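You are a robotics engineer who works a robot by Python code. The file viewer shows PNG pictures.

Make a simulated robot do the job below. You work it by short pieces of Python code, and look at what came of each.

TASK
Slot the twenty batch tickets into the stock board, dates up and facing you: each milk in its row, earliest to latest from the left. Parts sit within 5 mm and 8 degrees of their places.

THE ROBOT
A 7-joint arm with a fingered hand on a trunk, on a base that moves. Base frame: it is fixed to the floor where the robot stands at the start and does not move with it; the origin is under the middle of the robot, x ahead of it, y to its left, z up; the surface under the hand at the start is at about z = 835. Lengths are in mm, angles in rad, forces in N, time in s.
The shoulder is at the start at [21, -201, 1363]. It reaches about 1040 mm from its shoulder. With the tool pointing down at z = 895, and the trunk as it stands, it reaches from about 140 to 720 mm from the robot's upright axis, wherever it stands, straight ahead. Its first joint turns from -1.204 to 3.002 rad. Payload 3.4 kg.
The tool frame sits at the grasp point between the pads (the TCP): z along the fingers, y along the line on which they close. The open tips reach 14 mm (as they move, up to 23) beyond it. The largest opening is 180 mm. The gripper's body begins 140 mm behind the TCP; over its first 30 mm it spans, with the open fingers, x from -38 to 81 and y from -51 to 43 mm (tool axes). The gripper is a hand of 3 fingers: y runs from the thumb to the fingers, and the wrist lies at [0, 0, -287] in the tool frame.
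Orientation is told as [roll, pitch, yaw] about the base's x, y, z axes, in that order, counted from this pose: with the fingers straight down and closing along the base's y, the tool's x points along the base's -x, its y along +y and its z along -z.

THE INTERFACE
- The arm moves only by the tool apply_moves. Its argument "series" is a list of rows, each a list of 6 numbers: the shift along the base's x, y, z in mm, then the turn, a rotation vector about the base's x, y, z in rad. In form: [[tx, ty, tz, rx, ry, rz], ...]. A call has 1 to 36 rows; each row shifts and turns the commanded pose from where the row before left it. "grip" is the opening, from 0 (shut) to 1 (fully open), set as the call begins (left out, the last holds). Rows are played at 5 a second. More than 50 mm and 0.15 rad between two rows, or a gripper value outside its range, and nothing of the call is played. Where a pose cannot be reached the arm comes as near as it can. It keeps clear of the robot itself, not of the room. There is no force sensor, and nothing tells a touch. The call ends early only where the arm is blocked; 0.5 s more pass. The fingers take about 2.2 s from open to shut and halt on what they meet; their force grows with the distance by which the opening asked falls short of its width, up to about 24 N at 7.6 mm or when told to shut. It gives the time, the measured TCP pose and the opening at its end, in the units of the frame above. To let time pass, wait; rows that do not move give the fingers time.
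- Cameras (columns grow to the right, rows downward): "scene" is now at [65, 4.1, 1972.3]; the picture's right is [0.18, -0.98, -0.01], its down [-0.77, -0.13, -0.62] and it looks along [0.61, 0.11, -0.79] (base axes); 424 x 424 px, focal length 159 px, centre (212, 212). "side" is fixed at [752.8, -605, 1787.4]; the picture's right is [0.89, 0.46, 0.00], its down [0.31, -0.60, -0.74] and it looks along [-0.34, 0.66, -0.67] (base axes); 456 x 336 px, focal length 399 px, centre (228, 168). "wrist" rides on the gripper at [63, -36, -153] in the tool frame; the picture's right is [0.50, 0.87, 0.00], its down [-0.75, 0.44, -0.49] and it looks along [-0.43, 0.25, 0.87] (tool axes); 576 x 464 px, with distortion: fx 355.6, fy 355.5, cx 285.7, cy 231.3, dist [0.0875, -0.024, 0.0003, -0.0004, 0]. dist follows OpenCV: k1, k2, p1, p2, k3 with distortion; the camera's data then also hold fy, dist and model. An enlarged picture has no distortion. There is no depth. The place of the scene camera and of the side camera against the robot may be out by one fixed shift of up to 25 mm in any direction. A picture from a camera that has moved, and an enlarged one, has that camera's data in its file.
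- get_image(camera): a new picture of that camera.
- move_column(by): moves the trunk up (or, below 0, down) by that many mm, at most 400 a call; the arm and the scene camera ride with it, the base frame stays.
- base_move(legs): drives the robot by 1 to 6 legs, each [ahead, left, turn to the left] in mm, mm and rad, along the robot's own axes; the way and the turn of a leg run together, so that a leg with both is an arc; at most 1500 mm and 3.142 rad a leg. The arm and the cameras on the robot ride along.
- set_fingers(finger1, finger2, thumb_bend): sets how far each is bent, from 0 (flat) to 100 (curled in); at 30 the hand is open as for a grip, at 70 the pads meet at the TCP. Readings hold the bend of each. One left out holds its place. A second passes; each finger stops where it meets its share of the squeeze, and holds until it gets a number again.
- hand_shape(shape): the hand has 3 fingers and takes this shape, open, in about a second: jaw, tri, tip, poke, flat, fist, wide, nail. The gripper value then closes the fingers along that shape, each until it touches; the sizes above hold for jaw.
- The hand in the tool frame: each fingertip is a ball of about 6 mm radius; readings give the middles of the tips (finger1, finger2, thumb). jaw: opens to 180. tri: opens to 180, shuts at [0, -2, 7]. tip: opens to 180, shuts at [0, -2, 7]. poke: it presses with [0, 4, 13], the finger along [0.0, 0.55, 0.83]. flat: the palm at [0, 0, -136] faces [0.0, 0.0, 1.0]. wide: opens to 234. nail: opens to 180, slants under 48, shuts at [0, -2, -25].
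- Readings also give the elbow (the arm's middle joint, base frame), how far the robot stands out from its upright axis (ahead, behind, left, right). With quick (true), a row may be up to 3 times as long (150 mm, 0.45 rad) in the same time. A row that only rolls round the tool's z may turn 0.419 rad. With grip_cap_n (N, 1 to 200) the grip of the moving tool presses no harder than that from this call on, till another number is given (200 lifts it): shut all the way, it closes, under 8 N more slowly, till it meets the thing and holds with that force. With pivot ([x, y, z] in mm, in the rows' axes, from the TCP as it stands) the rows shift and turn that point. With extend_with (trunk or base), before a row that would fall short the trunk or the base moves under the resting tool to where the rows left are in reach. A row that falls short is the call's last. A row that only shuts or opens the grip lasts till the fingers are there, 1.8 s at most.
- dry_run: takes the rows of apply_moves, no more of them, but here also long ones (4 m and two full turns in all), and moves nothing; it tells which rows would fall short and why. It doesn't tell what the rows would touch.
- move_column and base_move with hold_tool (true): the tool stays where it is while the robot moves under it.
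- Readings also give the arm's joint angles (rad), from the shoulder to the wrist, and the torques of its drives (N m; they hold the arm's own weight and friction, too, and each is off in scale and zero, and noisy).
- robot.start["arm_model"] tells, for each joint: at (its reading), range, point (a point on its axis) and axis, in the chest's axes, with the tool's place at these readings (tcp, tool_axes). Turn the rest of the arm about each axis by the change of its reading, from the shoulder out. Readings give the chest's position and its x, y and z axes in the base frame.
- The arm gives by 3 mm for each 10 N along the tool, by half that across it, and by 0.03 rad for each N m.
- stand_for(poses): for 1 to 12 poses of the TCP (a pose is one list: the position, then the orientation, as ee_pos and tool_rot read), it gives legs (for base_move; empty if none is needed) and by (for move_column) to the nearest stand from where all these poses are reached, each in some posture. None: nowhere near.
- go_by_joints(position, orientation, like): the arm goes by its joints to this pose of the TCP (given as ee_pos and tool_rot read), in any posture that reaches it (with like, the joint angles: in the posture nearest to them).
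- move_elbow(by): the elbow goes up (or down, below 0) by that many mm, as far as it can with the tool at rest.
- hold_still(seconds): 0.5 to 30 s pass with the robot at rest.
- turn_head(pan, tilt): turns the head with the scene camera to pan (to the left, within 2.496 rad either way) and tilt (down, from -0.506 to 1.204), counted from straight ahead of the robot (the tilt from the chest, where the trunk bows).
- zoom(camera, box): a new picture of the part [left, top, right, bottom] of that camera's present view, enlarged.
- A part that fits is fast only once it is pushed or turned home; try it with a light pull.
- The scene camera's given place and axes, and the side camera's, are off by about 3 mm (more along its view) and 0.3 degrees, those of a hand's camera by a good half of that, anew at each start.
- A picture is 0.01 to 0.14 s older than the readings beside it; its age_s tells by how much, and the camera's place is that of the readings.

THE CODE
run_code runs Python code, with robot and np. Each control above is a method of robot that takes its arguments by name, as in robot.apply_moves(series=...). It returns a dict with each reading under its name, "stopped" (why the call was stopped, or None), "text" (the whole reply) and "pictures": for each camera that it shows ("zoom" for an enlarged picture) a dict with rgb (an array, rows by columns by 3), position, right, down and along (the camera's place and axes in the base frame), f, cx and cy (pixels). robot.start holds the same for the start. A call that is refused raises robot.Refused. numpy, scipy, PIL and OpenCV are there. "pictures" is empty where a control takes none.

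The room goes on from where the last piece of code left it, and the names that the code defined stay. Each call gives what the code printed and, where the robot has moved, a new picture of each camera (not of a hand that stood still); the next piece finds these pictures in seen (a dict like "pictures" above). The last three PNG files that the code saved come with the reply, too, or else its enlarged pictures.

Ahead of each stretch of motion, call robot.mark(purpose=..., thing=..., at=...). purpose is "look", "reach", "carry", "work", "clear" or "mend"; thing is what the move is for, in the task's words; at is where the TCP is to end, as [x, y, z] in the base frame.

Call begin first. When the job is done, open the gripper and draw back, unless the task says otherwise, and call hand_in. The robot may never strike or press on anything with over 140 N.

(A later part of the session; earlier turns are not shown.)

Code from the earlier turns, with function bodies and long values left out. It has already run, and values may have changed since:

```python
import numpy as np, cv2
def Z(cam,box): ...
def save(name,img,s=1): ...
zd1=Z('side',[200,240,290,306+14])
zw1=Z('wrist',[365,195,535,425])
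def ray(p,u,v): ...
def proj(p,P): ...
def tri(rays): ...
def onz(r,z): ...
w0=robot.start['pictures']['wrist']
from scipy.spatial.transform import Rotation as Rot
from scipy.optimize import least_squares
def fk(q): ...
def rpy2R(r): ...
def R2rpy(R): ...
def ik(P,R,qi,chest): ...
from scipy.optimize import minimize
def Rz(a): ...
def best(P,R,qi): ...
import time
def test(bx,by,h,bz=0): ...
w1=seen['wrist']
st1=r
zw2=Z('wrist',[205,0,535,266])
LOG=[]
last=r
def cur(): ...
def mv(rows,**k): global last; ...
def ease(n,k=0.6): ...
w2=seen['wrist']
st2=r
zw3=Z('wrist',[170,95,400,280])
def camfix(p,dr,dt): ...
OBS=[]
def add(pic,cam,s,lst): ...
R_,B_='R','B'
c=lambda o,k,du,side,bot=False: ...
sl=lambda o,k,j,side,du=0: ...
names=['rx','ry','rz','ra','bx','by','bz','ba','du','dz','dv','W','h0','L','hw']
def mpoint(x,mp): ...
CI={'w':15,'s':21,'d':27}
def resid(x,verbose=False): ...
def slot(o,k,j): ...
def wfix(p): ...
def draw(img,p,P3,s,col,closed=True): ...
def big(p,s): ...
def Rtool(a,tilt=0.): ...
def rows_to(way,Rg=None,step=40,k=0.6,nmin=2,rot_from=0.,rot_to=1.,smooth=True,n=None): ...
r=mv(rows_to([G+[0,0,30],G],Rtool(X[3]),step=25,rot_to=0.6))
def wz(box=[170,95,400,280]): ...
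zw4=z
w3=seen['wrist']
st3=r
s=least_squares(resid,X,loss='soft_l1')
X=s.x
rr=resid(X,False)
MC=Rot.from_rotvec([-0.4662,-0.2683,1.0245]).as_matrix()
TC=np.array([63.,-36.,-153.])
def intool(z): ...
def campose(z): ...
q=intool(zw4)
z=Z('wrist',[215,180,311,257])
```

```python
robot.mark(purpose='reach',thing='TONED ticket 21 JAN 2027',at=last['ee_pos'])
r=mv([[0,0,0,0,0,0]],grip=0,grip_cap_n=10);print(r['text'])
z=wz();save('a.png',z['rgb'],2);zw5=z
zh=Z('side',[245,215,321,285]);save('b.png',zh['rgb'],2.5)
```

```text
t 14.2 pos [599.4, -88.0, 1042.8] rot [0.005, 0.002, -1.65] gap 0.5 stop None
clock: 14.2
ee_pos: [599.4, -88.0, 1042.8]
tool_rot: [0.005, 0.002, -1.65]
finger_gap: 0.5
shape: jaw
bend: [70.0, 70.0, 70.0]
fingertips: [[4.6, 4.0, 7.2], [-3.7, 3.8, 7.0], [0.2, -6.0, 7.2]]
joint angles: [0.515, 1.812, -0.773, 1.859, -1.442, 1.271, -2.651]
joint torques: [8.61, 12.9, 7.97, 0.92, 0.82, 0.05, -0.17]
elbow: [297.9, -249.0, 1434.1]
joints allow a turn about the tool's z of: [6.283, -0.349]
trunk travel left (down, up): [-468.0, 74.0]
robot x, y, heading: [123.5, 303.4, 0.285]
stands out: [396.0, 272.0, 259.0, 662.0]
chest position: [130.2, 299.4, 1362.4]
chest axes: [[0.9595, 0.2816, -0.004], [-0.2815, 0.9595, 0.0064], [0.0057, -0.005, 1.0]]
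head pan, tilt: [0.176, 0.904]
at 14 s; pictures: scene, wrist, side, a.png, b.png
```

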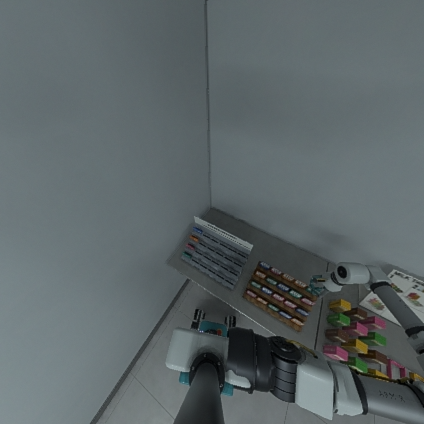

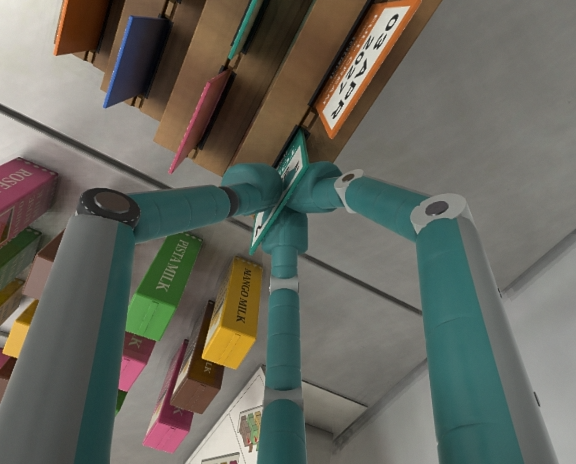

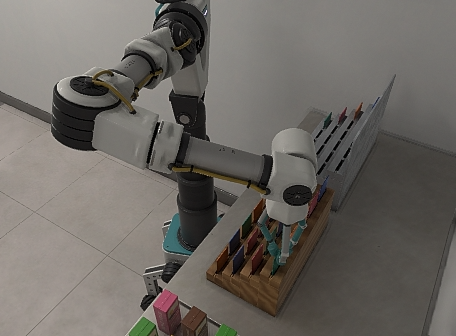

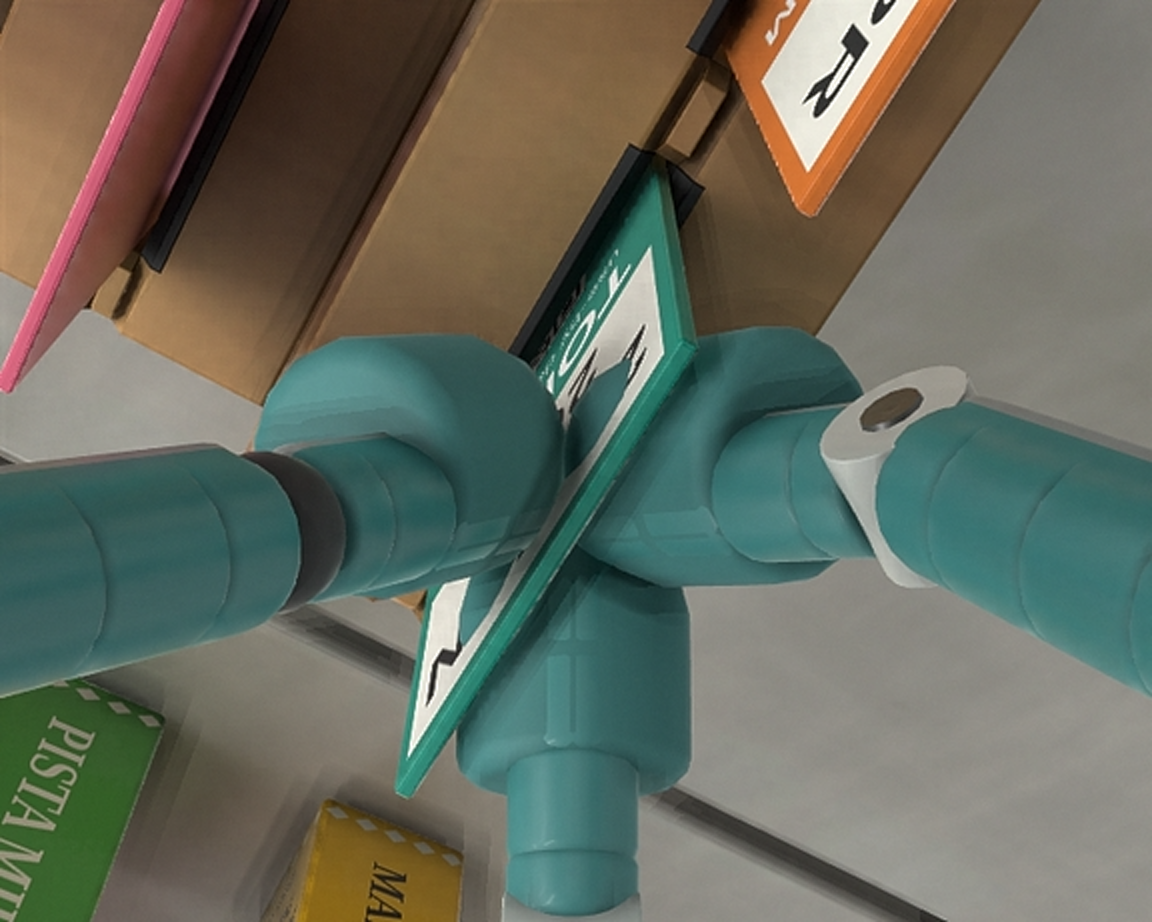

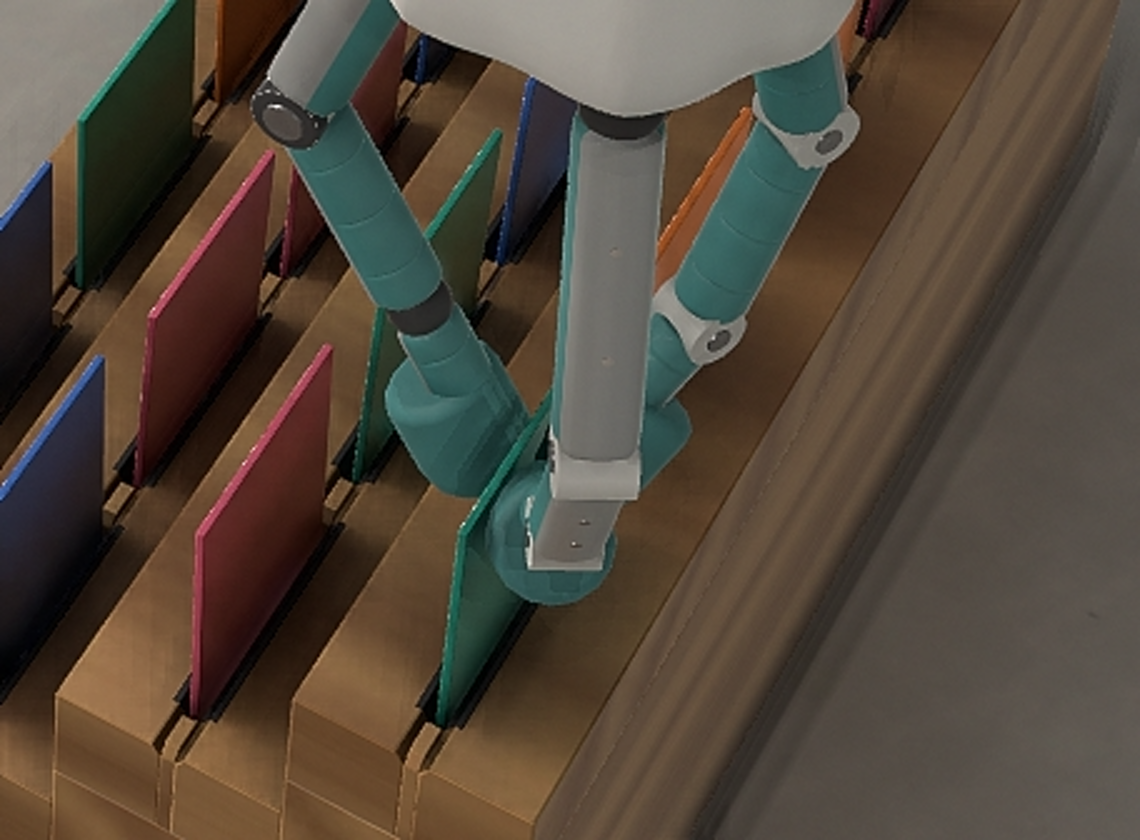

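```python
robot.mark(purpose='carry',thing='TONED ticket 21 JAN 2027',at=[599,-88,1092])
r=mv([[0,0,d,0,0,0] for d in (5,10,12,13,10)]);print(r['fingertips'])
z=wz();save('a.png',z['rgb'],2);zw6=z
zh=Z('side',[250,205,326,275]);save('b.png',zh['rgb'],2.5)
zhs=Z('scene',[285,250,355,320]);save('c.png',zhs['rgb'],2.5)
```

```text
t 15.7 pos [600.7, -87.7, 1093.3] rot [0.005, 0.002, -1.65] gap 0.5 stop None
[[4.5, 3.7, 6.3], [-4.4, 3.9, 6.6], [0.2, -6.0, 7.2]]
at 16 s; pictures: scene, wrist, side, a.png, b.png, c.png
```

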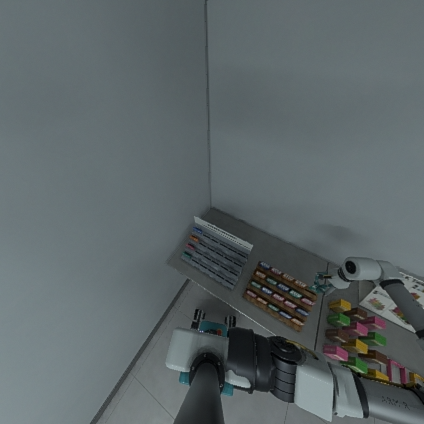

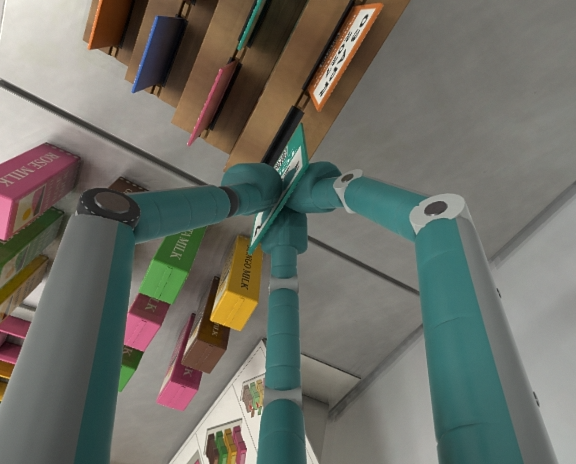

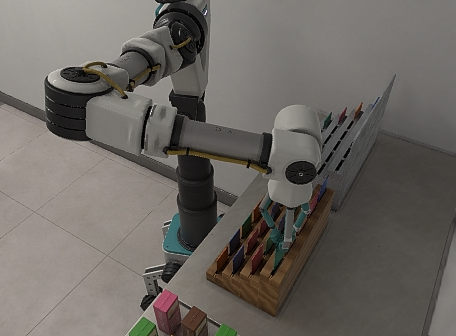

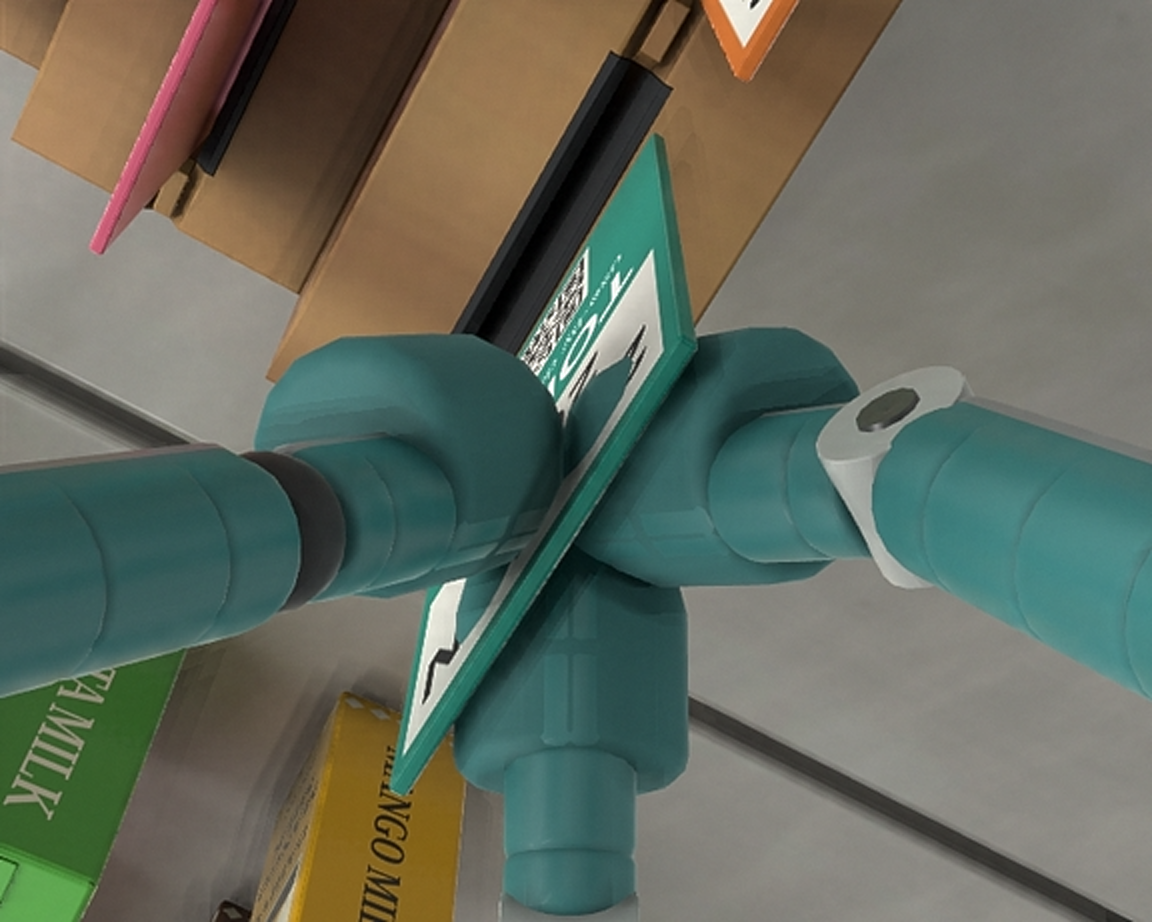

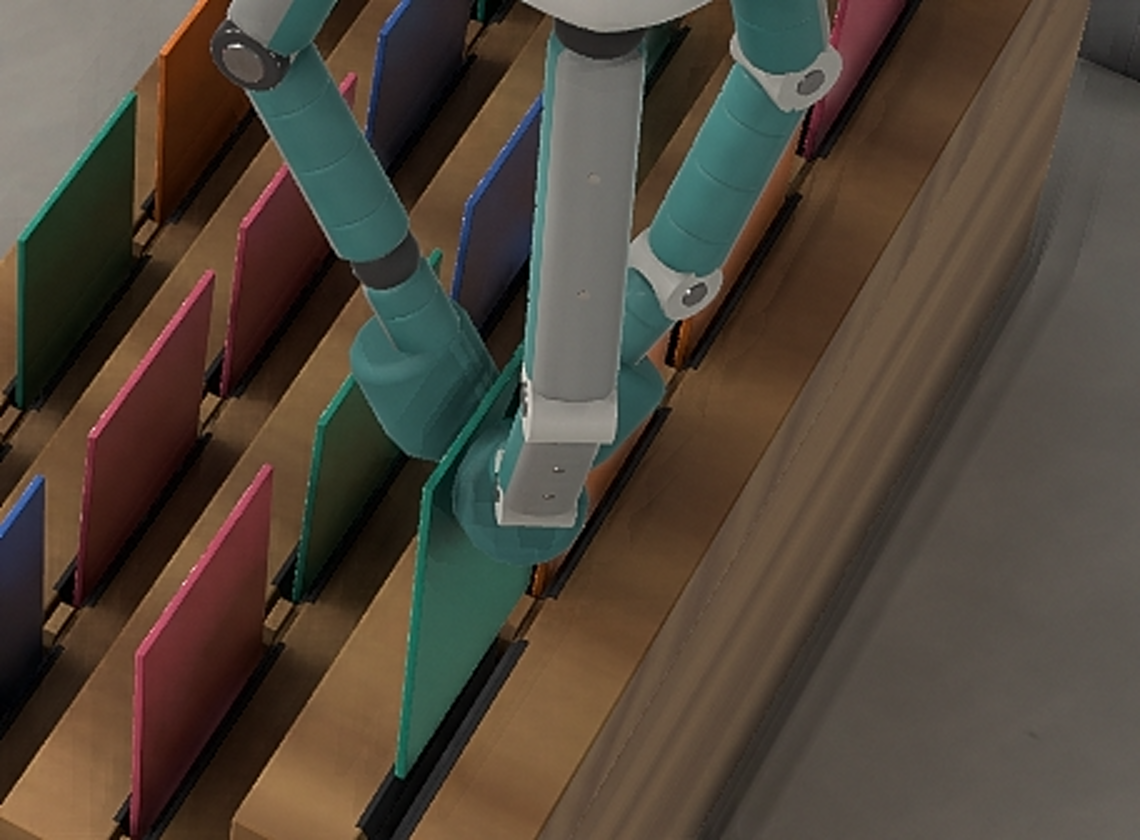

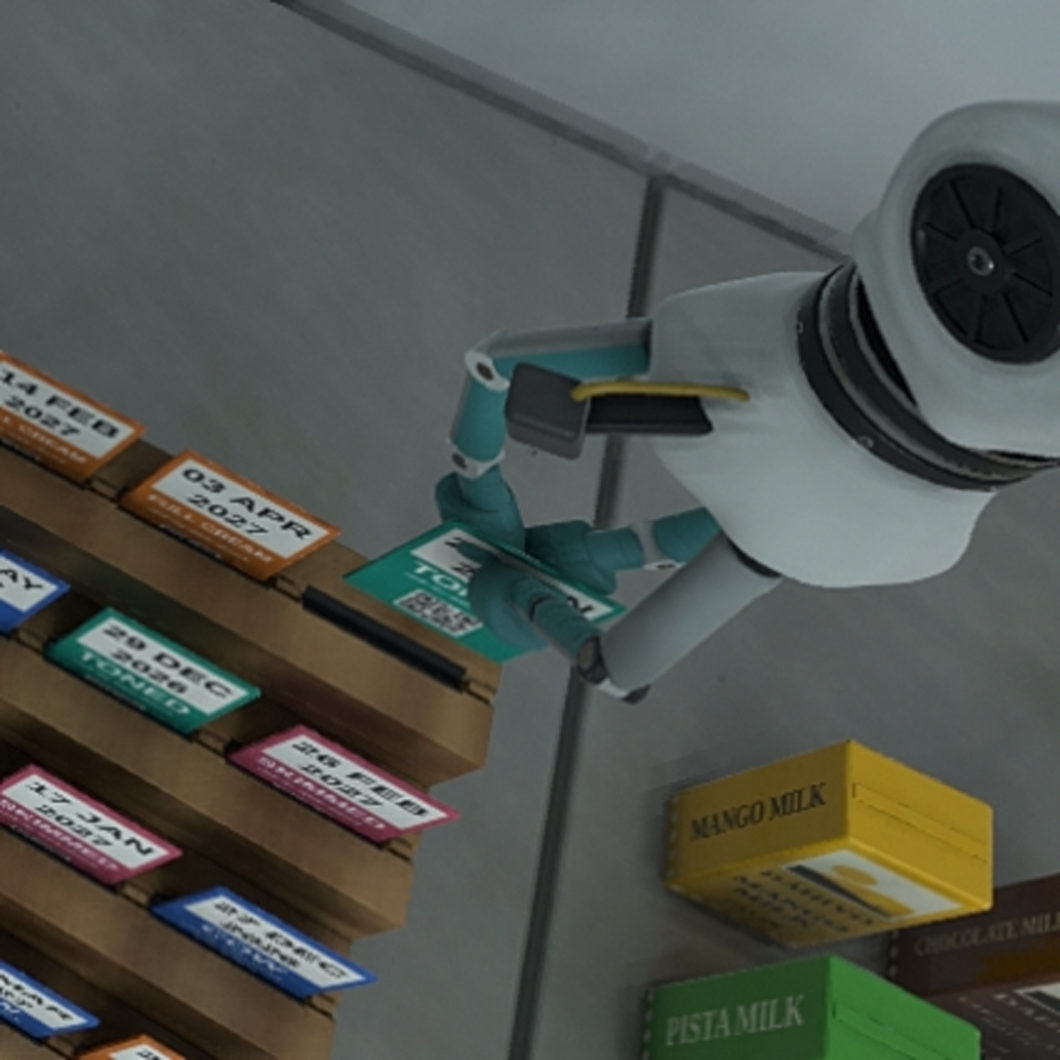

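```python
# refit with a small pose error of its own for every wrist picture
WP=[zw1,zw2,zw3,zw4]
def resid2(x):
    out=[]
    for pic,cam,uv,mp,s in OBS:
        i=CI[cam];q=camfix(pic,x[i:i+3],x[i+3:i+6])
        if cam=='w':
            k=33+6*[pic is w for w in WP].index(True);q=camfix(q,x[k:k+3],x[k+3:k+6])
        out+=list((proj(q,mpoint(x,mp))[0]-uv)*s/2.0)
    out+=list(x[15:18]/0.003)+list(x[18:21]/1.5)+list(x[21:24]/0.005)+list(x[24:27]/15)+list(x[27:30]/0.005)+list(x[30:33]/15)
    out+=list((x[33:].reshape(-1,6)/[.002,.002,.002,1,1,1]).ravel())
    out+=list((x[8:11]-[52,40,68])/0.05)
    return np.array(out)
s=least_squares(resid2,np.r_[X[:33],np.zeros(24)],loss='soft_l1');X=s.x
np.set_printoptions(precision=4,suppress=True)
print({k:float(v) for k,v in zip(names,X[:15].round(3))});print(X[15:].reshape(-1,6))
np.set_printoptions(precision=2,suppress=True)
sfix=lambda p:camfix(p,X[21:24],X[24:27]);dfix=lambda p:camfix(p,X[27:30],X[30:33])
f=lambda p,u,v,s:ray(p,u/s,v/s)
TR=tri([f(dfix(zh),425,487,2.5),f(sfix(zhs),628,608,2.5)]);BR=tri([f(dfix(zh),401,777,2.5),f(sfix(zhs),499,660,2.5)])
print(TR,BR,np.linalg.norm(TR[0]-BR[0]))
print('BL',tri([f(wfix(zw6),657,134,2),f(sfix(zhs),344,578,2.5)]),'TL',tri([f(wfix(zw6),688,346,2),f(sfix(zhs),451,522,2.5)]))
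q=intool(zw6)
for zt in (-4,-3): print(onz(f(q,688,346,2),zt),onz(f(q,398,792,2),zt))
for zt in (74,78,82): print(onz(f(q,657,134,2),zt))
```

```text
{'rx': 456.375, 'ry': 59.444, 'rz': 870.245, 'ra': -0.093, 'bx': 495.866, 'by': 476.584, 'bz': 871.821, 'ba': -0.094, 'du': 51.977, 'dz': 39.999, 'dv': 67.986, 'W': 174.807, 'h0': 34.808, 'L': 27.898, 'hw': 4.812}
[[ -0.0024  -0.001    0.0069   1.8927  -0.3202  -0.1021]
 [  0.0013   0.0047   0.0122  14.629    6.4513  -7.555 ]
 [ -0.0004   0.0061   0.0093 -22.5323   2.7996 -13.9358]
 [  0.0002   0.0013  -0.0004   0.8188  -0.1327  -0.4376]
 [ -0.0015  -0.0021   0.0005  -1.171    0.0881   0.6909]
 [ -0.0006  -0.0005   0.0004  -0.1244   0.6909  -0.3007]
 [  0.0007   0.0005   0.0008   1.2139  -0.896    0.0746]]
(array([ 596.56, -117.27, 1100.99]), [0.1, 0.1]) (array([ 599.18, -118.71, 1014.21]), [0.4, 0.4]) 86.8321410244779
BL (array([ 604.62,  -66.67, 1012.6 ]), [0.2, 0.2]) TL (array([ 604.54,  -67.36, 1091.11]), [0.3, 0.3])
[23.44 -2.14 -4.  ] [-30.17  -2.92  -4.  ]
[23.17 -1.91 -3.  ] [-30.79  -2.7   -3.  ]
[24.17 -2.17 74.  ]
[23.49 -1.57 78.  ]
[22.8  -0.97 82.  ]
at 16 s; pictures: none, as the robot has not moved
```

```python
def zon(r_,xy):
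    o,d=r_;t=np.linalg.norm(np.array(xy)-o[:2])/np.linalg.norm(d[:2]);return o+t*d
e=slot('R',3,4)+Rz(X[3])@[0,-27,0];print(e)
print(zon(f(dfix(zh),425,487,2.5),e[:2]),zon(f(dfix(zh),401,777,2.5),e[:2]))
print('in rack',zon(f(dfix(zd1),884,208,2.5),e[:2]))
e2=slot('R',2,4)+Rz(X[3])@[0,-27,0];print(e2,zon(f(dfix(zd1),643,202,2.5),e2[:2]))
w4=seen['wrist'];qt=intool(w4)
for nm,uv in [('thumb knuckle',(113,202)),('f1 knuckle',(437,208)),('f1 dip',(348,177))]:
    o,d=ray(qt,*uv)
    n=np.array([1.,0,0]) if 'thumb' in nm else np.array([0.5,-0.866,0])
    for off in (7,9):
        t=(off-o@n)/(d@n);P=o+t*d;print(nm,off,P.round(1),np.hypot(*(P-off*n)[:2]).round(1))
print('f1 knuckle by side+wrist',)
P=tri([f(dfix(zh),812,80,2.5),ray(wfix(w4),437,208)]);p,R=campose(w4);print(P,R.T@(P[0]-p))
P=tri([f(sfix(zhs),485,372,2.5),ray(wfix(w4),437,208)]);print(P,R.T@(P[0]-p))
P=tri([f(sfix(zhs),459,464,2.5),ray(wfix(w4),348,177)]);print(P,R.T@(P[0]-p))
P=tri([f(sfix(zhs),593,657,2.5),ray(wfix(w4),113,202)]);print(P,R.T@(P[0]-p))
```

```text
[ 596.59 -117.31  990.24]
[ 596.64 -117.3  1101.1 ] [ 598.98 -116.65 1011.38]
in rack [ 598.34 -116.83 1049.85]
[ 544.82 -112.49  950.24] [ 542.71 -113.29 1012.07]
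thumb knuckle 7 [  7.  -54.8 -68.3] 54.8
thumb knuckle 9 [  9.  -54.1 -71.3] 54.1
f1 knuckle 7 [ 47.1  19.1 -67.5] 50.4
f1 knuckle 9 [ 47.7  17.1 -70.6] 49.9
f1 dip 7 [ 31.8  10.3 -21. ] 32.6
f1 dip 9 [ 32.9   8.6 -25.8] 32.8
f1 knuckle by side+wrist
(array([ 634.25,  -44.48, 1153.06]), [3.0, 3.0]) [ 47.66  28.19 -60.12]
(array([ 625.2 ,  -43.49, 1161.9 ]), [0.3, 0.3]) [ 47.92  19.15 -69.02]
(array([ 618.1 ,  -60.73, 1107.64]), [0.4, 0.4]) [ 30.24  13.09 -14.78]
(array([ 548.21,  -78.11, 1161.58]), [0.4, 0.4]) [  7.28 -54.85 -69.12]
at 16 s; pictures: none, as the robot has not moved
```

```python
rack={(3,0):('COW','04 JAN 2027'),(3,1):('SKIMMED','30 DEC 2026'),(3,2):('FULL CREAM','14 FEB 2027'),(3,3):('FULL CREAM','03 APR 2027'),(3,4):('TONED','21 JAN 2027'),
(2,0):('FULL CREAM','31 DEC 2026'),(2,1):('TONED','13 MAY 2027'),(2,2):('COW','06 MAY 2027'),(2,3):('TONED','29 DEC 2026'),(2,4):('SKIMMED','26 FEB 2027'),
(1,0):('TONED','02 MAR 2027'),(1,1):('COW','19 MAR 2027'),(1,2):('SKIMMED','11 APR 2027'),(1,3):('SKIMMED','17 JAN 2027'),(1,4):('COW','27 DEC 2026'),
(0,0):('SKIMMED','05 FEB 2027'),(0,1):('FULL CREAM','09 MAR 2027'),(0,2):('TONED','08 JAN 2027'),(0,3):('COW','28 MAR 2027'),(0,4):('FULL CREAM','24 DEC 2026')}
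from datetime import datetime
ROW={'TONED':0,'SKIMMED':1,'FULL CREAM':2,'COW':3};dest={}
for m,k in ROW.items():
    L=sorted([s_ for s_ in rack if rack[s_][0]==m],key=lambda s_:datetime.strptime(rack[s_][1],'%d %b %Y'))
    for j,s_ in enumerate(L): dest[s_]=(k,j)
    print(m,[rack[s_][1] for s_ in L])
inrack=set(rack)-{(3,4)};inboard=set()
def frame(o): b=X[0:4] if o=='R' else X[4:8]; return b[:3],Rz(b[3])
def boxes(skip=()):
    B=[]
    for o,occ in (('R',inrack),('B',inboard)):
        hi=175 if o=='R' else 255
        for k in range(4):
            B.append((o,[52*k-26,-175,-35],[52*k+26,hi,40*k]))
            if o=='B': B.append((o,[52*k-3,175,40*k],[52*k+3,255,40*k+38]))
        for (k,j) in occ:
            if (o,k,j) not in skip: B.append((o,[52*k-3,(2-j)*68-27,40*k],[52*k+3,(2-j)*68+27,40*k+60]))
    B.append(('B',[182,-175,-35],[190,255,257]))
    return B
HAND=np.array([[0,-8,7,7],[7,5,7,7],[-7,5,7,7],[0,-19,0,12],[16,10,0,12],[-16,10,0,12],[0,-38,-20,9],[31,18,-20,9],[-31,18,-20,9],[0,-47,-45,9],[38,22,-45,9],[-38,22,-45,9],[0,-56,-69,11],[45,26,-69,11.5],[-45,26,-69,11.5],[36,21,-105,11],[-36,21,-105,11],[0,0,-180,46],[63,-36,-162,25]],float)
HAND_OPEN=HAND.copy()
for i in range(17):
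    rr_=np.hypot(*HAND[i,:2]);HAND_OPEN[i,:2]*=(rr_+(17 if HAND[i,2]>-30 else 12))/rr_
CARD=np.array([[x,-1.5,z,1] for x in (-27,-13,0,13,27) for z in (83,60,30)],float)
def clearance(Ps,Rs,S,B):
    W=Ps[:,None,:]+np.einsum('nij,mj->nmi',Rs,S[:,:3]);out=np.full(len(Ps),1e9)
    for o in 'RB':
        t,Ro=frame(o);Lc=(W-t)@Ro
        lo=np.array([b[1] for b in B if b[0]==o]);hi=np.array([b[2] for b in B if b[0]==o])
        dd=np.maximum(lo-Lc[:,:,None,:],Lc[:,:,None,:]-hi)
        d=np.linalg.norm(np.maximum(dd,0),axis=-1)+np.minimum(dd.max(-1),0)-S[None,:,3,None]
        out=np.minimum(out,d.min((1,2)))
    return out
from scipy.spatial.transform import Slerp
def bez(C,n=60):
    t=np.linspace(0,1,n)[:,None];from math import comb
    m=len(C)-1;return sum(comb(m,i)*t**i*(1-t)**(m-i)*C[i] for i in range(m+1))
def plan(A,RA,Bp,RB,S,want=20,skip=(),ua=(0,0,1),ub=(0,0,1)):
    "shortest smooth arc that leaves A upward and comes down on Bp with clearance"
    B=boxes(skip);best=None;sl_=Slerp([0,1],Rot.from_matrix([RA,RB]));ua=np.array(ua,float);ub=np.array(ub,float)
    def path(x):
        ha,hb=x[:2]
        C=[A,A+ua*ha,A+(Bp-A)*0.2+[x[2],0,x[3]],A+(Bp-A)*0.8+[x[4],0,x[5]],Bp+ub*hb,Bp]
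        Ps=bez(C,70);L=np.r_[0,np.cumsum(np.linalg.norm(np.diff(Ps,axis=0),axis=1))]
        F=np.clip((L/L[-1]-0.1)/0.75,0,1);F=3*F*F-2*F**3
        return Ps,sl_(F).as_matrix(),L
    Ps,Rs,L=path([50,50,0,50,0,50]);c0=clearance(Ps[[0,-1]],Rs[[0,-1]],S,B)
    def need(L): return np.minimum(want,np.minimum(c0[0]-0.5+0.12*L,c0[1]-0.5+0.12*(L[-1]-L)))
    def cost(x):
        Ps,Rs,L=path(x);v=np.maximum(need(L)-clearance(Ps,Rs,S,B),0)
        return L[-1]+3*(v**2).sum()+0.02*((x[0]-55)**2+(x[1]-65)**2)+0.001*np.sum(np.square(x[2:]))
    for x0_ in ([55,65,-20,60,-20,60],[70,80,-60,130,-60,130]):
        s=minimize(cost,x0_,method='Powell',options=dict(xtol=1,ftol=1e-3,maxfev=500))
        if best is None or s.fun<best.fun: best=s
    Ps,Rs,L=path(best.x);cl=clearance(Ps,Rs,S,B)
    print('plan len %.0f, worst shortfall %.1f, min clearance %.1f, top z %.0f'%(L[-1],(need(L)-cl).max(),cl.min(),Ps[:,2].max()))
    return Ps,Rs
def timed(Ps,Rs,vmax=46,v0=8,v1=5,acc=13,slow=None):
    "rows along a dense path with gentle start and stop"
    L=np.r_[0,np.cumsum(np.linalg.norm(np.diff(Ps,axis=0),axis=1))+1e-6]
    Sg=np.linspace(0,L[-1],600)
    v=np.minimum(vmax,np.minimum(np.sqrt(v0**2+2*acc*Sg),np.sqrt(v1**2+2*acc*0.7*(L[-1]-Sg))))
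    if slow:
        for (a,b,vs) in slow:
            a=a if a>=0 else L[-1]+a;b=b if b>0 else L[-1]+b
            dist=np.maximum(0,np.maximum(a-Sg,Sg-b));v=np.minimum(v,np.sqrt(vs**2+2*acc*dist))
    T=np.r_[0,np.cumsum(np.diff(Sg)/((v[1:]+v[:-1])/2))];n=int(np.ceil(T[-1]))
    Sn=np.interp(np.linspace(0,T[-1],n+1),T,Sg)
    Q=np.stack([np.interp(Sn,L,Ps[:,i]) for i in range(3)],1);Rq=Slerp(L,Rot.from_matrix(Rs))(np.clip(Sn,0,L[-1]))
    return [list(Q[i+1]-Q[i])+list((Rq[i+1]*Rq[i].inv()).as_rotvec()) for i in range(n)]
def line(A,Bp,R,n=8): return np.linspace(A,Bp,n),np.array([R]*n)
def cat(*segs): return np.concatenate([segs[0][0]]+[s_[0][1:] for s_ in segs[1:]]),np.concatenate([segs[0][1]]+[s_[1][1:] for s_ in segs[1:]])
p,R=campose(w4);print(p,last['ee_pos'])
RB=Rtool(X[7]);k,j=dest[(3,4)]
cardoff=np.array([-3.5,-1.5,83])
H=slot('B',k,j)+[0,0,12]-RB@cardoff
t=time.time();seg=plan(p,R,H+[0,0,12],RB,np.r_[HAND,CARD]);print(time.time()-t)
rows=timed(*cat(seg,line(H+[0,0,12],H,RB)));print(np.array(rows).round(2));print(robot.dry_run(series=rows)['text'])
```

```text
TONED ['29 DEC 2026', '08 JAN 2027', '21 JAN 2027', '02 MAR 2027', '13 MAY 2027']
SKIMMED ['30 DEC 2026', '17 JAN 2027', '05 FEB 2027', '26 FEB 2027', '11 APR 2027']
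FULL CREAM ['24 DEC 2026', '31 DEC 2026', '14 FEB 2027', '09 MAR 2027', '03 APR 2027']
COW ['27 DEC 2026', '04 JAN 2027', '19 MAR 2027', '28 MAR 2027', '06 MAY 2027']
[ 602.73  -89.86 1092.82] [600.7, -87.7, 1093.3]
plan len 659, worst shortfall 3.7, min clearance 10.0, top z 1114
4.8023810386657715
[[ -7.46   3.15  10.98   0.     0.     0.  ]
 [-22.32  12.52   7.9    0.     0.     0.  ]
 [-30.87  24.67   1.91   0.     0.    -0.  ]
 [-29.24  34.48  -4.03   0.     0.    -0.  ]
 [-21.84  39.06  -7.76   0.     0.    -0.  ]
 [-14.72  41.85  -9.84   0.     0.    -0.  ]
 [ -8.62  43.3  -10.84   0.     0.    -0.  ]
 [ -3.45  43.95 -11.16   0.     0.    -0.  ]
 [  0.51  44.12 -11.03   0.     0.    -0.  ]
 [  3.56  44.08 -10.62   0.     0.    -0.  ]
 [  5.86  43.99 -10.01   0.     0.    -0.  ]
 [  7.31  43.93  -9.3    0.     0.    -0.  ]
 [  7.92  43.97  -8.55   0.     0.    -0.  ]
 [  7.04  42.83  -7.87   0.     0.    -0.  ]
 [  3.58  35.1   -7.49   0.     0.     0.  ]
 [ -1.02  24.01 -11.8    0.     0.     0.  ]
 [ -1.29   4.76 -17.1   -0.    -0.     0.  ]
 [  0.     0.    -9.4    0.     0.     0.  ]]
every row is in reach
fingertips at the last pose, as now bent (base frame): [[500.0, 484.0, 960.0], [499.0, 476.0, 960.0], [490.0, 480.0, 960.0]]
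at 16 s; pictures: scene, wrist, side
```

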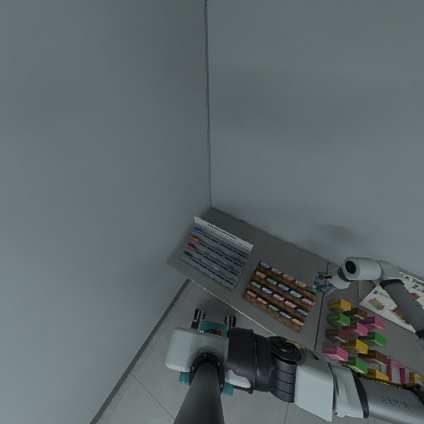

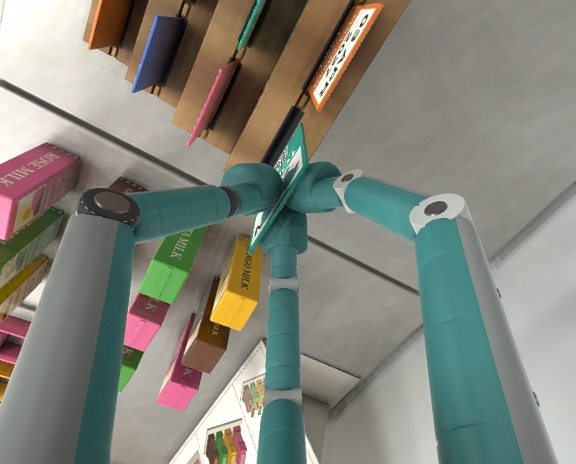

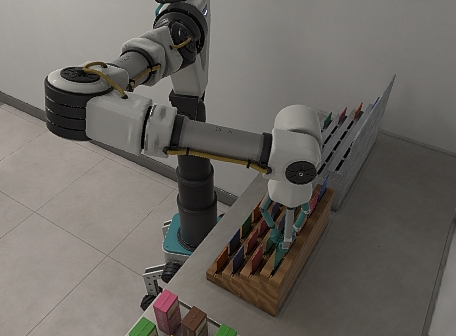

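```python
CMD=[np.array([601.9,-90.0,1092.3]),rpy2R([0.003,0.0,-1.654])]
def cur(): return CMD[0].copy(),CMD[1].copy()
def mv(rows,**k):
    global last
    rows=[[float(x) for x in r_] for r_ in rows]
    last=robot.apply_moves(series=rows,**k); LOG.append(last)
    for r_ in rows:
        CMD[0]=CMD[0]+np.array(r_[:3]);CMD[1]=Rot.from_rotvec(r_[3:]).as_matrix()@CMD[1]
    e=np.array(last['ee_pos'])-CMD[0];er=Rot.from_matrix(rpy2R(last['tool_rot'])@CMD[1].T).as_rotvec()
    print('t',last['clock'],'pos',last['ee_pos'],'err',e.round(1),(er*1000).round(),'gap',last['finger_gap'],'stop',last['stopped'])
    if last['stopped'] or np.linalg.norm(e)>8: raise RuntimeError('move off: '+last['text'])
    return last
def plan(A,RA,Bp,RB,S,want=24,skip=(),ua=(0,0,1),ub=(0,0,1)):
    B=boxes(skip);best=None;sl_=Slerp([0,1],Rot.from_matrix([RA,RB]));ua=np.array(ua,float);ub=np.array(ub,float)
    def path(x):
        ha,hb=x[:2]
        C=[A,A+ua*ha,A+(Bp-A)*x[6]/100+[x[2],0,x[3]],A+(Bp-A)*(1-x[7]/100)+[x[4],0,x[5]],Bp+ub*hb,Bp]
        Ps=bez(C,60);L=np.r_[0,np.cumsum(np.linalg.norm(np.diff(Ps,axis=0),axis=1))]
        F=np.clip((L/L[-1]-0.1)/0.75,0,1);F=3*F*F-2*F**3
        return Ps,sl_(F).as_matrix(),L
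    Ps,Rs,L=path([50,50,0,50,0,50,10,10]);c0=clearance(Ps[[0,-1]],Rs[[0,-1]],S,B)
    def need(L): return np.minimum(want,np.minimum(c0[0]-0.5+0.15*np.maximum(L-25,0),c0[1]-0.5+0.15*np.maximum(L[-1]-L-25,0)))
    def cost(x):
        Ps,Rs,L=path(x);v=np.maximum(need(L)-clearance(Ps,Rs,S,B),0)
        return L[-1]+5*(v**2).sum()+0.02*((x[0]-55)**2+(x[1]-65)**2)+0.001*np.sum(np.square(x[2:6]))+0.1*((x[6]-10)**2+(x[7]-10)**2)
    for x0_ in ([55,65,-20,60,-20,60,10,10],[70,80,-70,130,-70,130,5,5]):
        s=minimize(cost,x0_,method='Powell',options=dict(xtol=1,ftol=1e-3,maxfev=600))
        if best is None or s.fun<best.fun: best=s
    Ps,Rs,L=path(best.x);cl=clearance(Ps,Rs,S,B);sh=(need(L)-cl).max()
    print('plan len %.0f, shortfall %.1f, min clearance %.1f, top z %.0f'%(L[-1],sh,cl.min(),Ps[:,2].max()))
    assert sh<4
    return Ps,Rs
p,R=cur()
seg=plan(p,R,H+[0,0,12],RB,np.r_[HAND,CARD])
rows=timed(*cat(seg,line(H+[0,0,12],H,RB)));print(np.array(rows)[:,:3].round(0).tolist())
robot.mark(purpose='carry',thing='TONED ticket 21 JAN 2027',at=list(H-[0,0,42]))
r=mv(rows);print(r['text'])
zb=Z('wrist',[190,40,410,270]);save('a.png',zb['rgb'],2)
```

```text
plan len 642, shortfall 0.5, min clearance 11.3, top z 1121
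[[-4.0, 1.0, 13.0], [-18.0, 13.0, 13.0], [-21.0, 32.0, 2.0], [-16.0, 41.0, -4.0], [-12.0, 43.0, -6.0], [-9.0, 43.0, -8.0], [-7.0, 43.0, -8.0], [-5.0, 43.0, -9.0], [-4.0, 44.0, -9.0], [-3.0, 44.0, -9.0], [-2.0, 43.0, -10.0], [-1.0, 43.0, -10.0], [-1.0, 43.0, -11.0], [-1.0, 41.0, -12.0], [-0.0, 32.0, -14.0], [-1.0, 19.0, -18.0], [-0.0, 3.0, -17.0], [0.0, 0.0, -9.0]]
t 20.8 pos [496.1, 479.9, 967.0] err [-1.6 -0.   0.2] [ 1.  2. -4.] gap 1.1 stop None
clock: 20.8
ee_pos: [496.1, 479.9, 967.0]
tool_rot: [-0.002, 0.001, -1.669]
finger_gap: 1.1
shape: jaw
bend: [71.0, 70.0, 70.0]
fingertips: [[2.9, 3.3, 5.9], [-4.4, 3.9, 6.6], [0.2, -6.0, 7.2]]
joint angles: [1.23, 0.321, -1.442, 1.752, -1.89, 1.642, -1.36]
joint torques: [23.59, -5.11, 8.44, 4.52, 0.84, 0.02, -0.14]
elbow: [565.0, 132.0, 1239.2]
joints allow a turn about the tool's z of: [4.538, -1.571]
trunk travel left (down, up): [-468.0, 74.0]
robot x, y, heading: [123.4, 303.4, 0.285]
stands out: [514.0, 273.0, 260.0, 359.0]
chest position: [131.8, 304.9, 1362.9]
chest axes: [[0.9595, 0.2815, -0.0059], [-0.2815, 0.9595, 0.0025], [0.0063, -0.0007, 1.0]]
head pan, tilt: [0.176, 0.904]
at 21 s; pictures: scene, wrist, side, a.png
```

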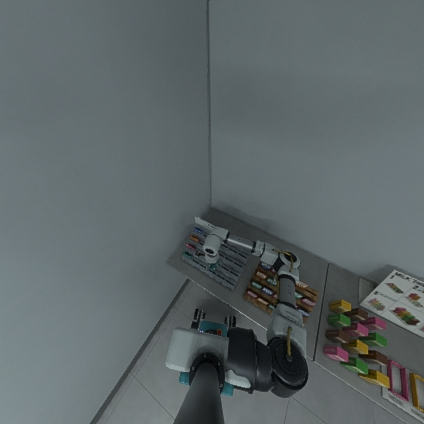

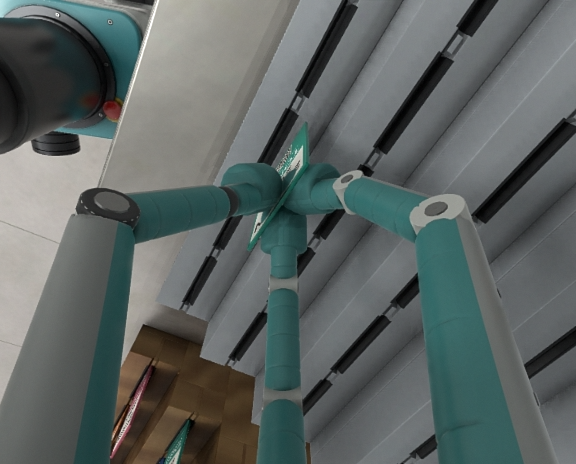

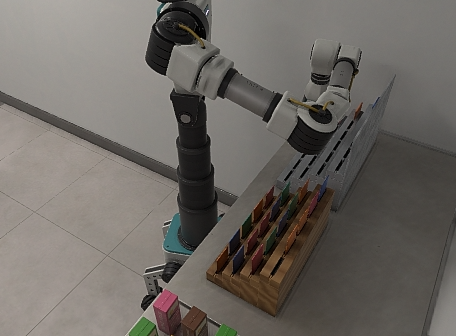

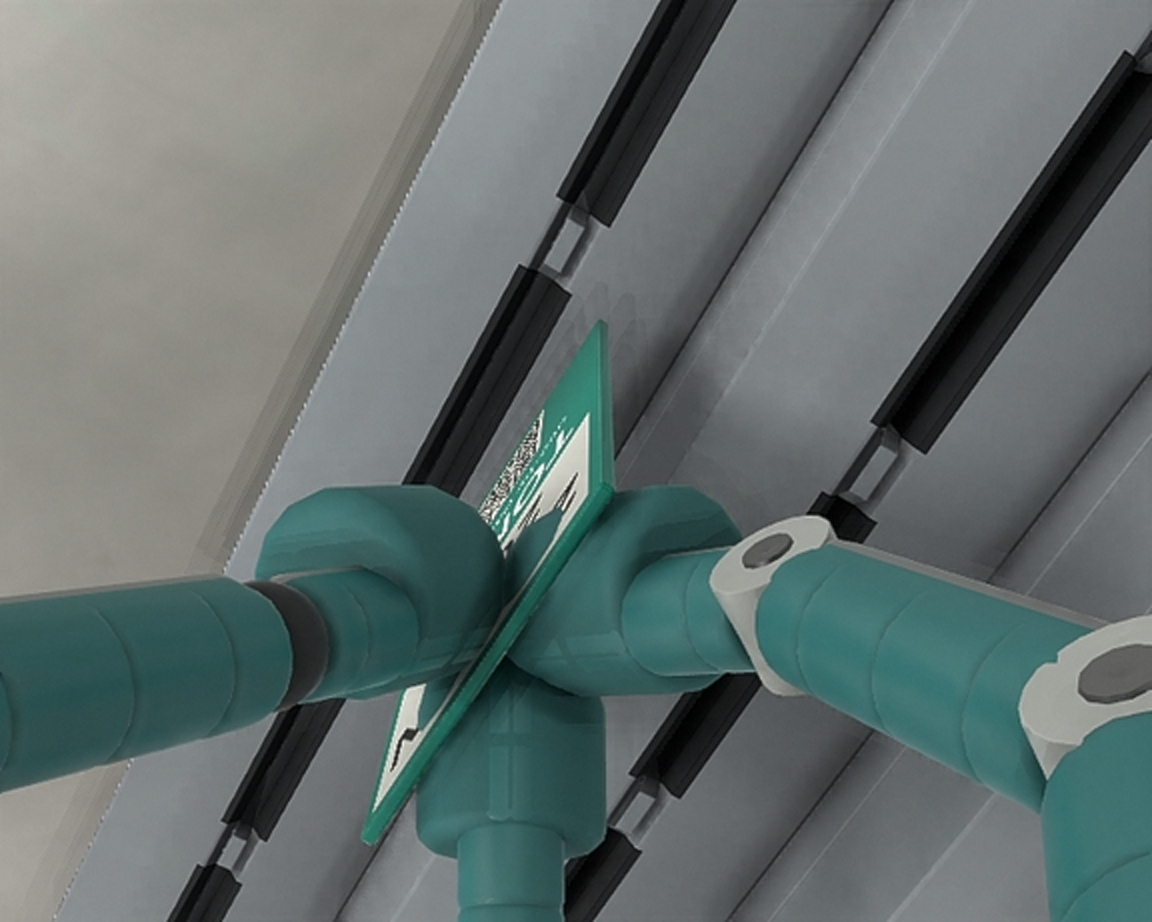

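```python
from scipy.ndimage import map_coordinates,gaussian_filter
def samp(img,uv): return map_coordinates(img,[uv[...,1]-0.5,uv[...,0]-0.5],order=1,mode='nearest')
def find_edges(F,q,P,Pout,rng,valid=None,thr=0.35):
    "F is high inside; search along the picture normal for its fall"
    a=proj(q,P[0]);b=proj(q,P[1]);o=proj(q,Pout)
    tv=b-a;tv/=np.linalg.norm(tv,axis=1)[:,None];n=np.stack([-tv[:,1],tv[:,0]],1)
    n*=np.sign(((o-a)*n).sum(1))[:,None]
    s=np.arange(-rng-2,rng+2.01,0.25);U=a[:,None,:]+s[None,:,None]*n[:,None,:]
    V=samp(F,U);g=V[:,:-12]-V[:,12:];sc=s[6:-6]
    i=np.argmax(g-0.004*np.abs(sc),1);gm=g[np.arange(len(a)),i];off=np.zeros(len(a))
    for m in range(len(a)):
        seg_=V[m,i[m]:i[m]+13];d=np.maximum(-np.diff(seg_),0)
        off[m]=(d*(s[i[m]:i[m]+12]+0.125)).sum()/max(d.sum(),1e-6)
    E=a+off[:,None]*n;h,w=F.shape
    ok=(gm>thr)&(E[:,0]>4)&(E[:,0]<w-4)&(E[:,1]>4)&(E[:,1]<h-4)&(a[:,0]>0)&(a[:,0]<w)&(a[:,1]>0)&(a[:,1]<h)
    if valid is not None: ok&=(samp(valid,E+3*n)>0.8)&(samp(valid,E-2*n)>0.8)
    return E,n,ok
HWL,LL=4.75,27.9
def board_samples(cells):
    A=[];Bq=[];O=[]
    for k,j in cells:
        c0=np.array([52*k,(2-j)*68,40*k],float)
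        for sd in (-1,1):
            for v in np.linspace(-25,25,9): a=c0+[sd*HWL,v,0];A.append(a);Bq.append(a+[0,1,0]);O.append(a+[sd,0,0])
            for u in (-4.0,-3.5,3.5,4.0): a=c0+[u,sd*LL,0];A.append(a);Bq.append(a+[1,0,0]);O.append(a+[0,sd,0])
    return np.array(A),np.array(Bq),np.array(O)
def fit_board(pics,t0,R0,cells,show=None):
    "board frame in the tool frame"
    A,Bq,O=board_samples(cells);x=np.zeros(6);piv=A.mean(0)
    T=lambda x,P:(t0+R0@piv+x[:3])+(P-piv)@(Rot.from_rotvec(x[3:]).as_matrix()@R0).T
    pre=[]
    for p in pics:
        im=p['rgb'].astype(float);g=im.mean(2);sat=im.max(2)-im.min(2)
        F=np.clip((85-g)/50,0,1);valid=(sat<24).astype(float);pre.append((intool(p),F,valid))
    for rng in (5.0,2.5,1.0,0.7):
        D=[]
        for q,F,valid in pre:
            E,n,ok=find_edges(F,q,(T(x,A),T(x,Bq)),T(x,O),max(2.5,rng*q['f']/250),valid);D.append((q,E,n,ok))
        def f(x): return np.concatenate([((proj(q,T(x,A[ok]))-E[ok])*n[ok]).sum(1)/0.4 for q,E,n,ok in D]+[x[:3]/5,x[3:]/0.006])
        s=least_squares(f,x,loss='cauchy' if rng<3 else 'soft_l1',x_scale=[1,1,1,.004,.004,.004]);x=s.x
    Rn=Rot.from_rotvec(x[3:]).as_matrix()@R0;tn=T(x,np.zeros((1,3)))[0]
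    print('board fit: n',[int(d[3].sum()) for d in D],'med px %.2f'%(np.median(np.abs(s.fun))*0.4),'shift',x[:3].round(1),(x[3:]*1000).round())
    return tn,Rn
CW,CH,CT=27.,90.,1.0
HUE={'TONED':165,'SKIMMED':340,'FULL CREAM':25,'COW':222}
def cardF(p,milk):
    hsv=cv2.cvtColor(cv2.GaussianBlur(p['rgb'],(0,0),0.7).astype(np.float32)/255,cv2.COLOR_RGB2HSV)
    dh=np.abs((hsv[...,0]-HUE[milk]+180)%360-180);tol=8 if milk=='TONED' else 16
    return np.clip((tol+3-dh)/6,0,1)*np.clip((hsv[...,1]-0.2)/0.3,0,1)*np.clip((hsv[...,2]-0.1)/0.08,0,1)
def card_samples():
    A=[];Bq=[];O=[]
    def e(a,b,o,ts):
        a,b,o=map(np.array,(a,b,o))
        for t in ts: p=a+(b-a)*t;A.append(p);Bq.append(p+(b-a)*0.01);O.append(p+o)
    e([CW,-CT,CH],[-CW,-CT,CH],[0,0,3.],np.linspace(0.04,0.6,14))   # bottom edge
    e([CW,CT,CH],[CW,CT,0],[1.,1,0],np.linspace(0.05,0.9,16))       # left edge
    e([CW,CT,0],[-CW,CT,0],[0,1.,-1],np.linspace(0.05,0.97,20))      # top edge
    e([-CW,-CT,0],[-CW,-CT,CH],[-1.,-1,0],np.linspace(0.03,0.33,12)) # right edge
    return np.array(A),np.array(Bq),np.array(O)
def cardT(x,P): return np.array(x[:3])+[0,0,14]+(P-[0,0,14])@Rot.from_rotvec(x[3:]).as_matrix().T
def fit_card(p,milk,x0,zs=2.0):
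    q=intool(p);F=cardF(p,milk);A,Bq,O=card_samples();x=np.array(x0,float)
    for rng in (3.0,2.0,1.0,0.6):
        E,n,ok=find_edges(F,q,(cardT(x,A),cardT(x,Bq)),cardT(x,O),max(2.5,rng*q['f']/200))
        f=lambda x:np.r_[((proj(q,cardT(x,A[ok]))-E[ok])*n[ok]).sum(1)/0.6,(x[:2]-x0[:2])/4,(x[2]-x0[2])/zs*3,(x[3:]-x0[3:])/0.1]
        s=least_squares(f,x,loss='soft_l1',x_scale=[1,1,1,.02,.02,.02]);x=s.x
    print('card fit: n',[int(ok[a:b].sum()) for a,b in ((0,14),(14,30),(30,50),(50,62))],'med px %.2f'%(np.median(np.abs(s.fun))*0.6),x[:3].round(1),(x[3:]*1000).round())
    return x
def overlay(p,xc=None,bd=None,s=2):
    img=big(p,s);q=intool(p)
    if bd is not None:
        for k in range(4):
            for j in range(5):
                P=bd[0]+np.array([[52*k+a*HWL,(2-j)*68+b*LL,40*k] for a,b in [(1,1),(1,-1),(-1,-1),(-1,1)]])@bd[1].T
                if ((P-q['position'])@q['along']).min()>30: draw(img,q,P,s,(255,255,0))
    if xc is not None:
        draw(img,q,cardT(xc,np.array([[CW,-CT,CH],[-CW,-CT,CH],[-CW,-CT,0],[-CW,CT,0],[CW,CT,0],[CW,CT,CH]])),s,(255,0,255))
    return img
zc=Z('wrist',[225,108,335,262]);w5=seen['wrist']
p,R=cur();tb,Rb=frame('B')
bd=fit_board([zb,w5],R.T@(tb-p),R.T@Rb,[(k,j) for k in range(3) for j in range(5)])
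xc0=np.array([-3,-1.5,-6,0,0,0.]);xa=fit_card(zw6,'TONED',xc0,zs=20);xc=fit_card(zc,'TONED',xc0,zs=20)
save('a.png',overlay(zb,xc,bd));save('b.png',overlay(zc,xc,bd))
print('slot in tool',bd[0]+bd[1]@[0,0,0],'bottom centre',cardT(xc,np.array([[0,0,CH]])),cardT(xa,np.array([[0,0,CH]])))
```

```text
board fit: n [93, 229] med px 0.27 shift [-0.4 -5.7  1.4] [ -1.   3. -14.]
card fit: n [7, 16, 20, 12] med px 0.21 [-5.9 -1.   1.2] [-23. -30.  21.]
card fit: n [7, 14, 20, 12] med px 0.13 [-4.7 -1.5  1.7] [-52.  -1.  39.]
slot in tool [-4.51 -7.13 96.47] bottom centre [[-4.78  2.49 91.55]] [[-8.19  0.66 91.16]]
at 21 s; pictures: a.png, b.png
```

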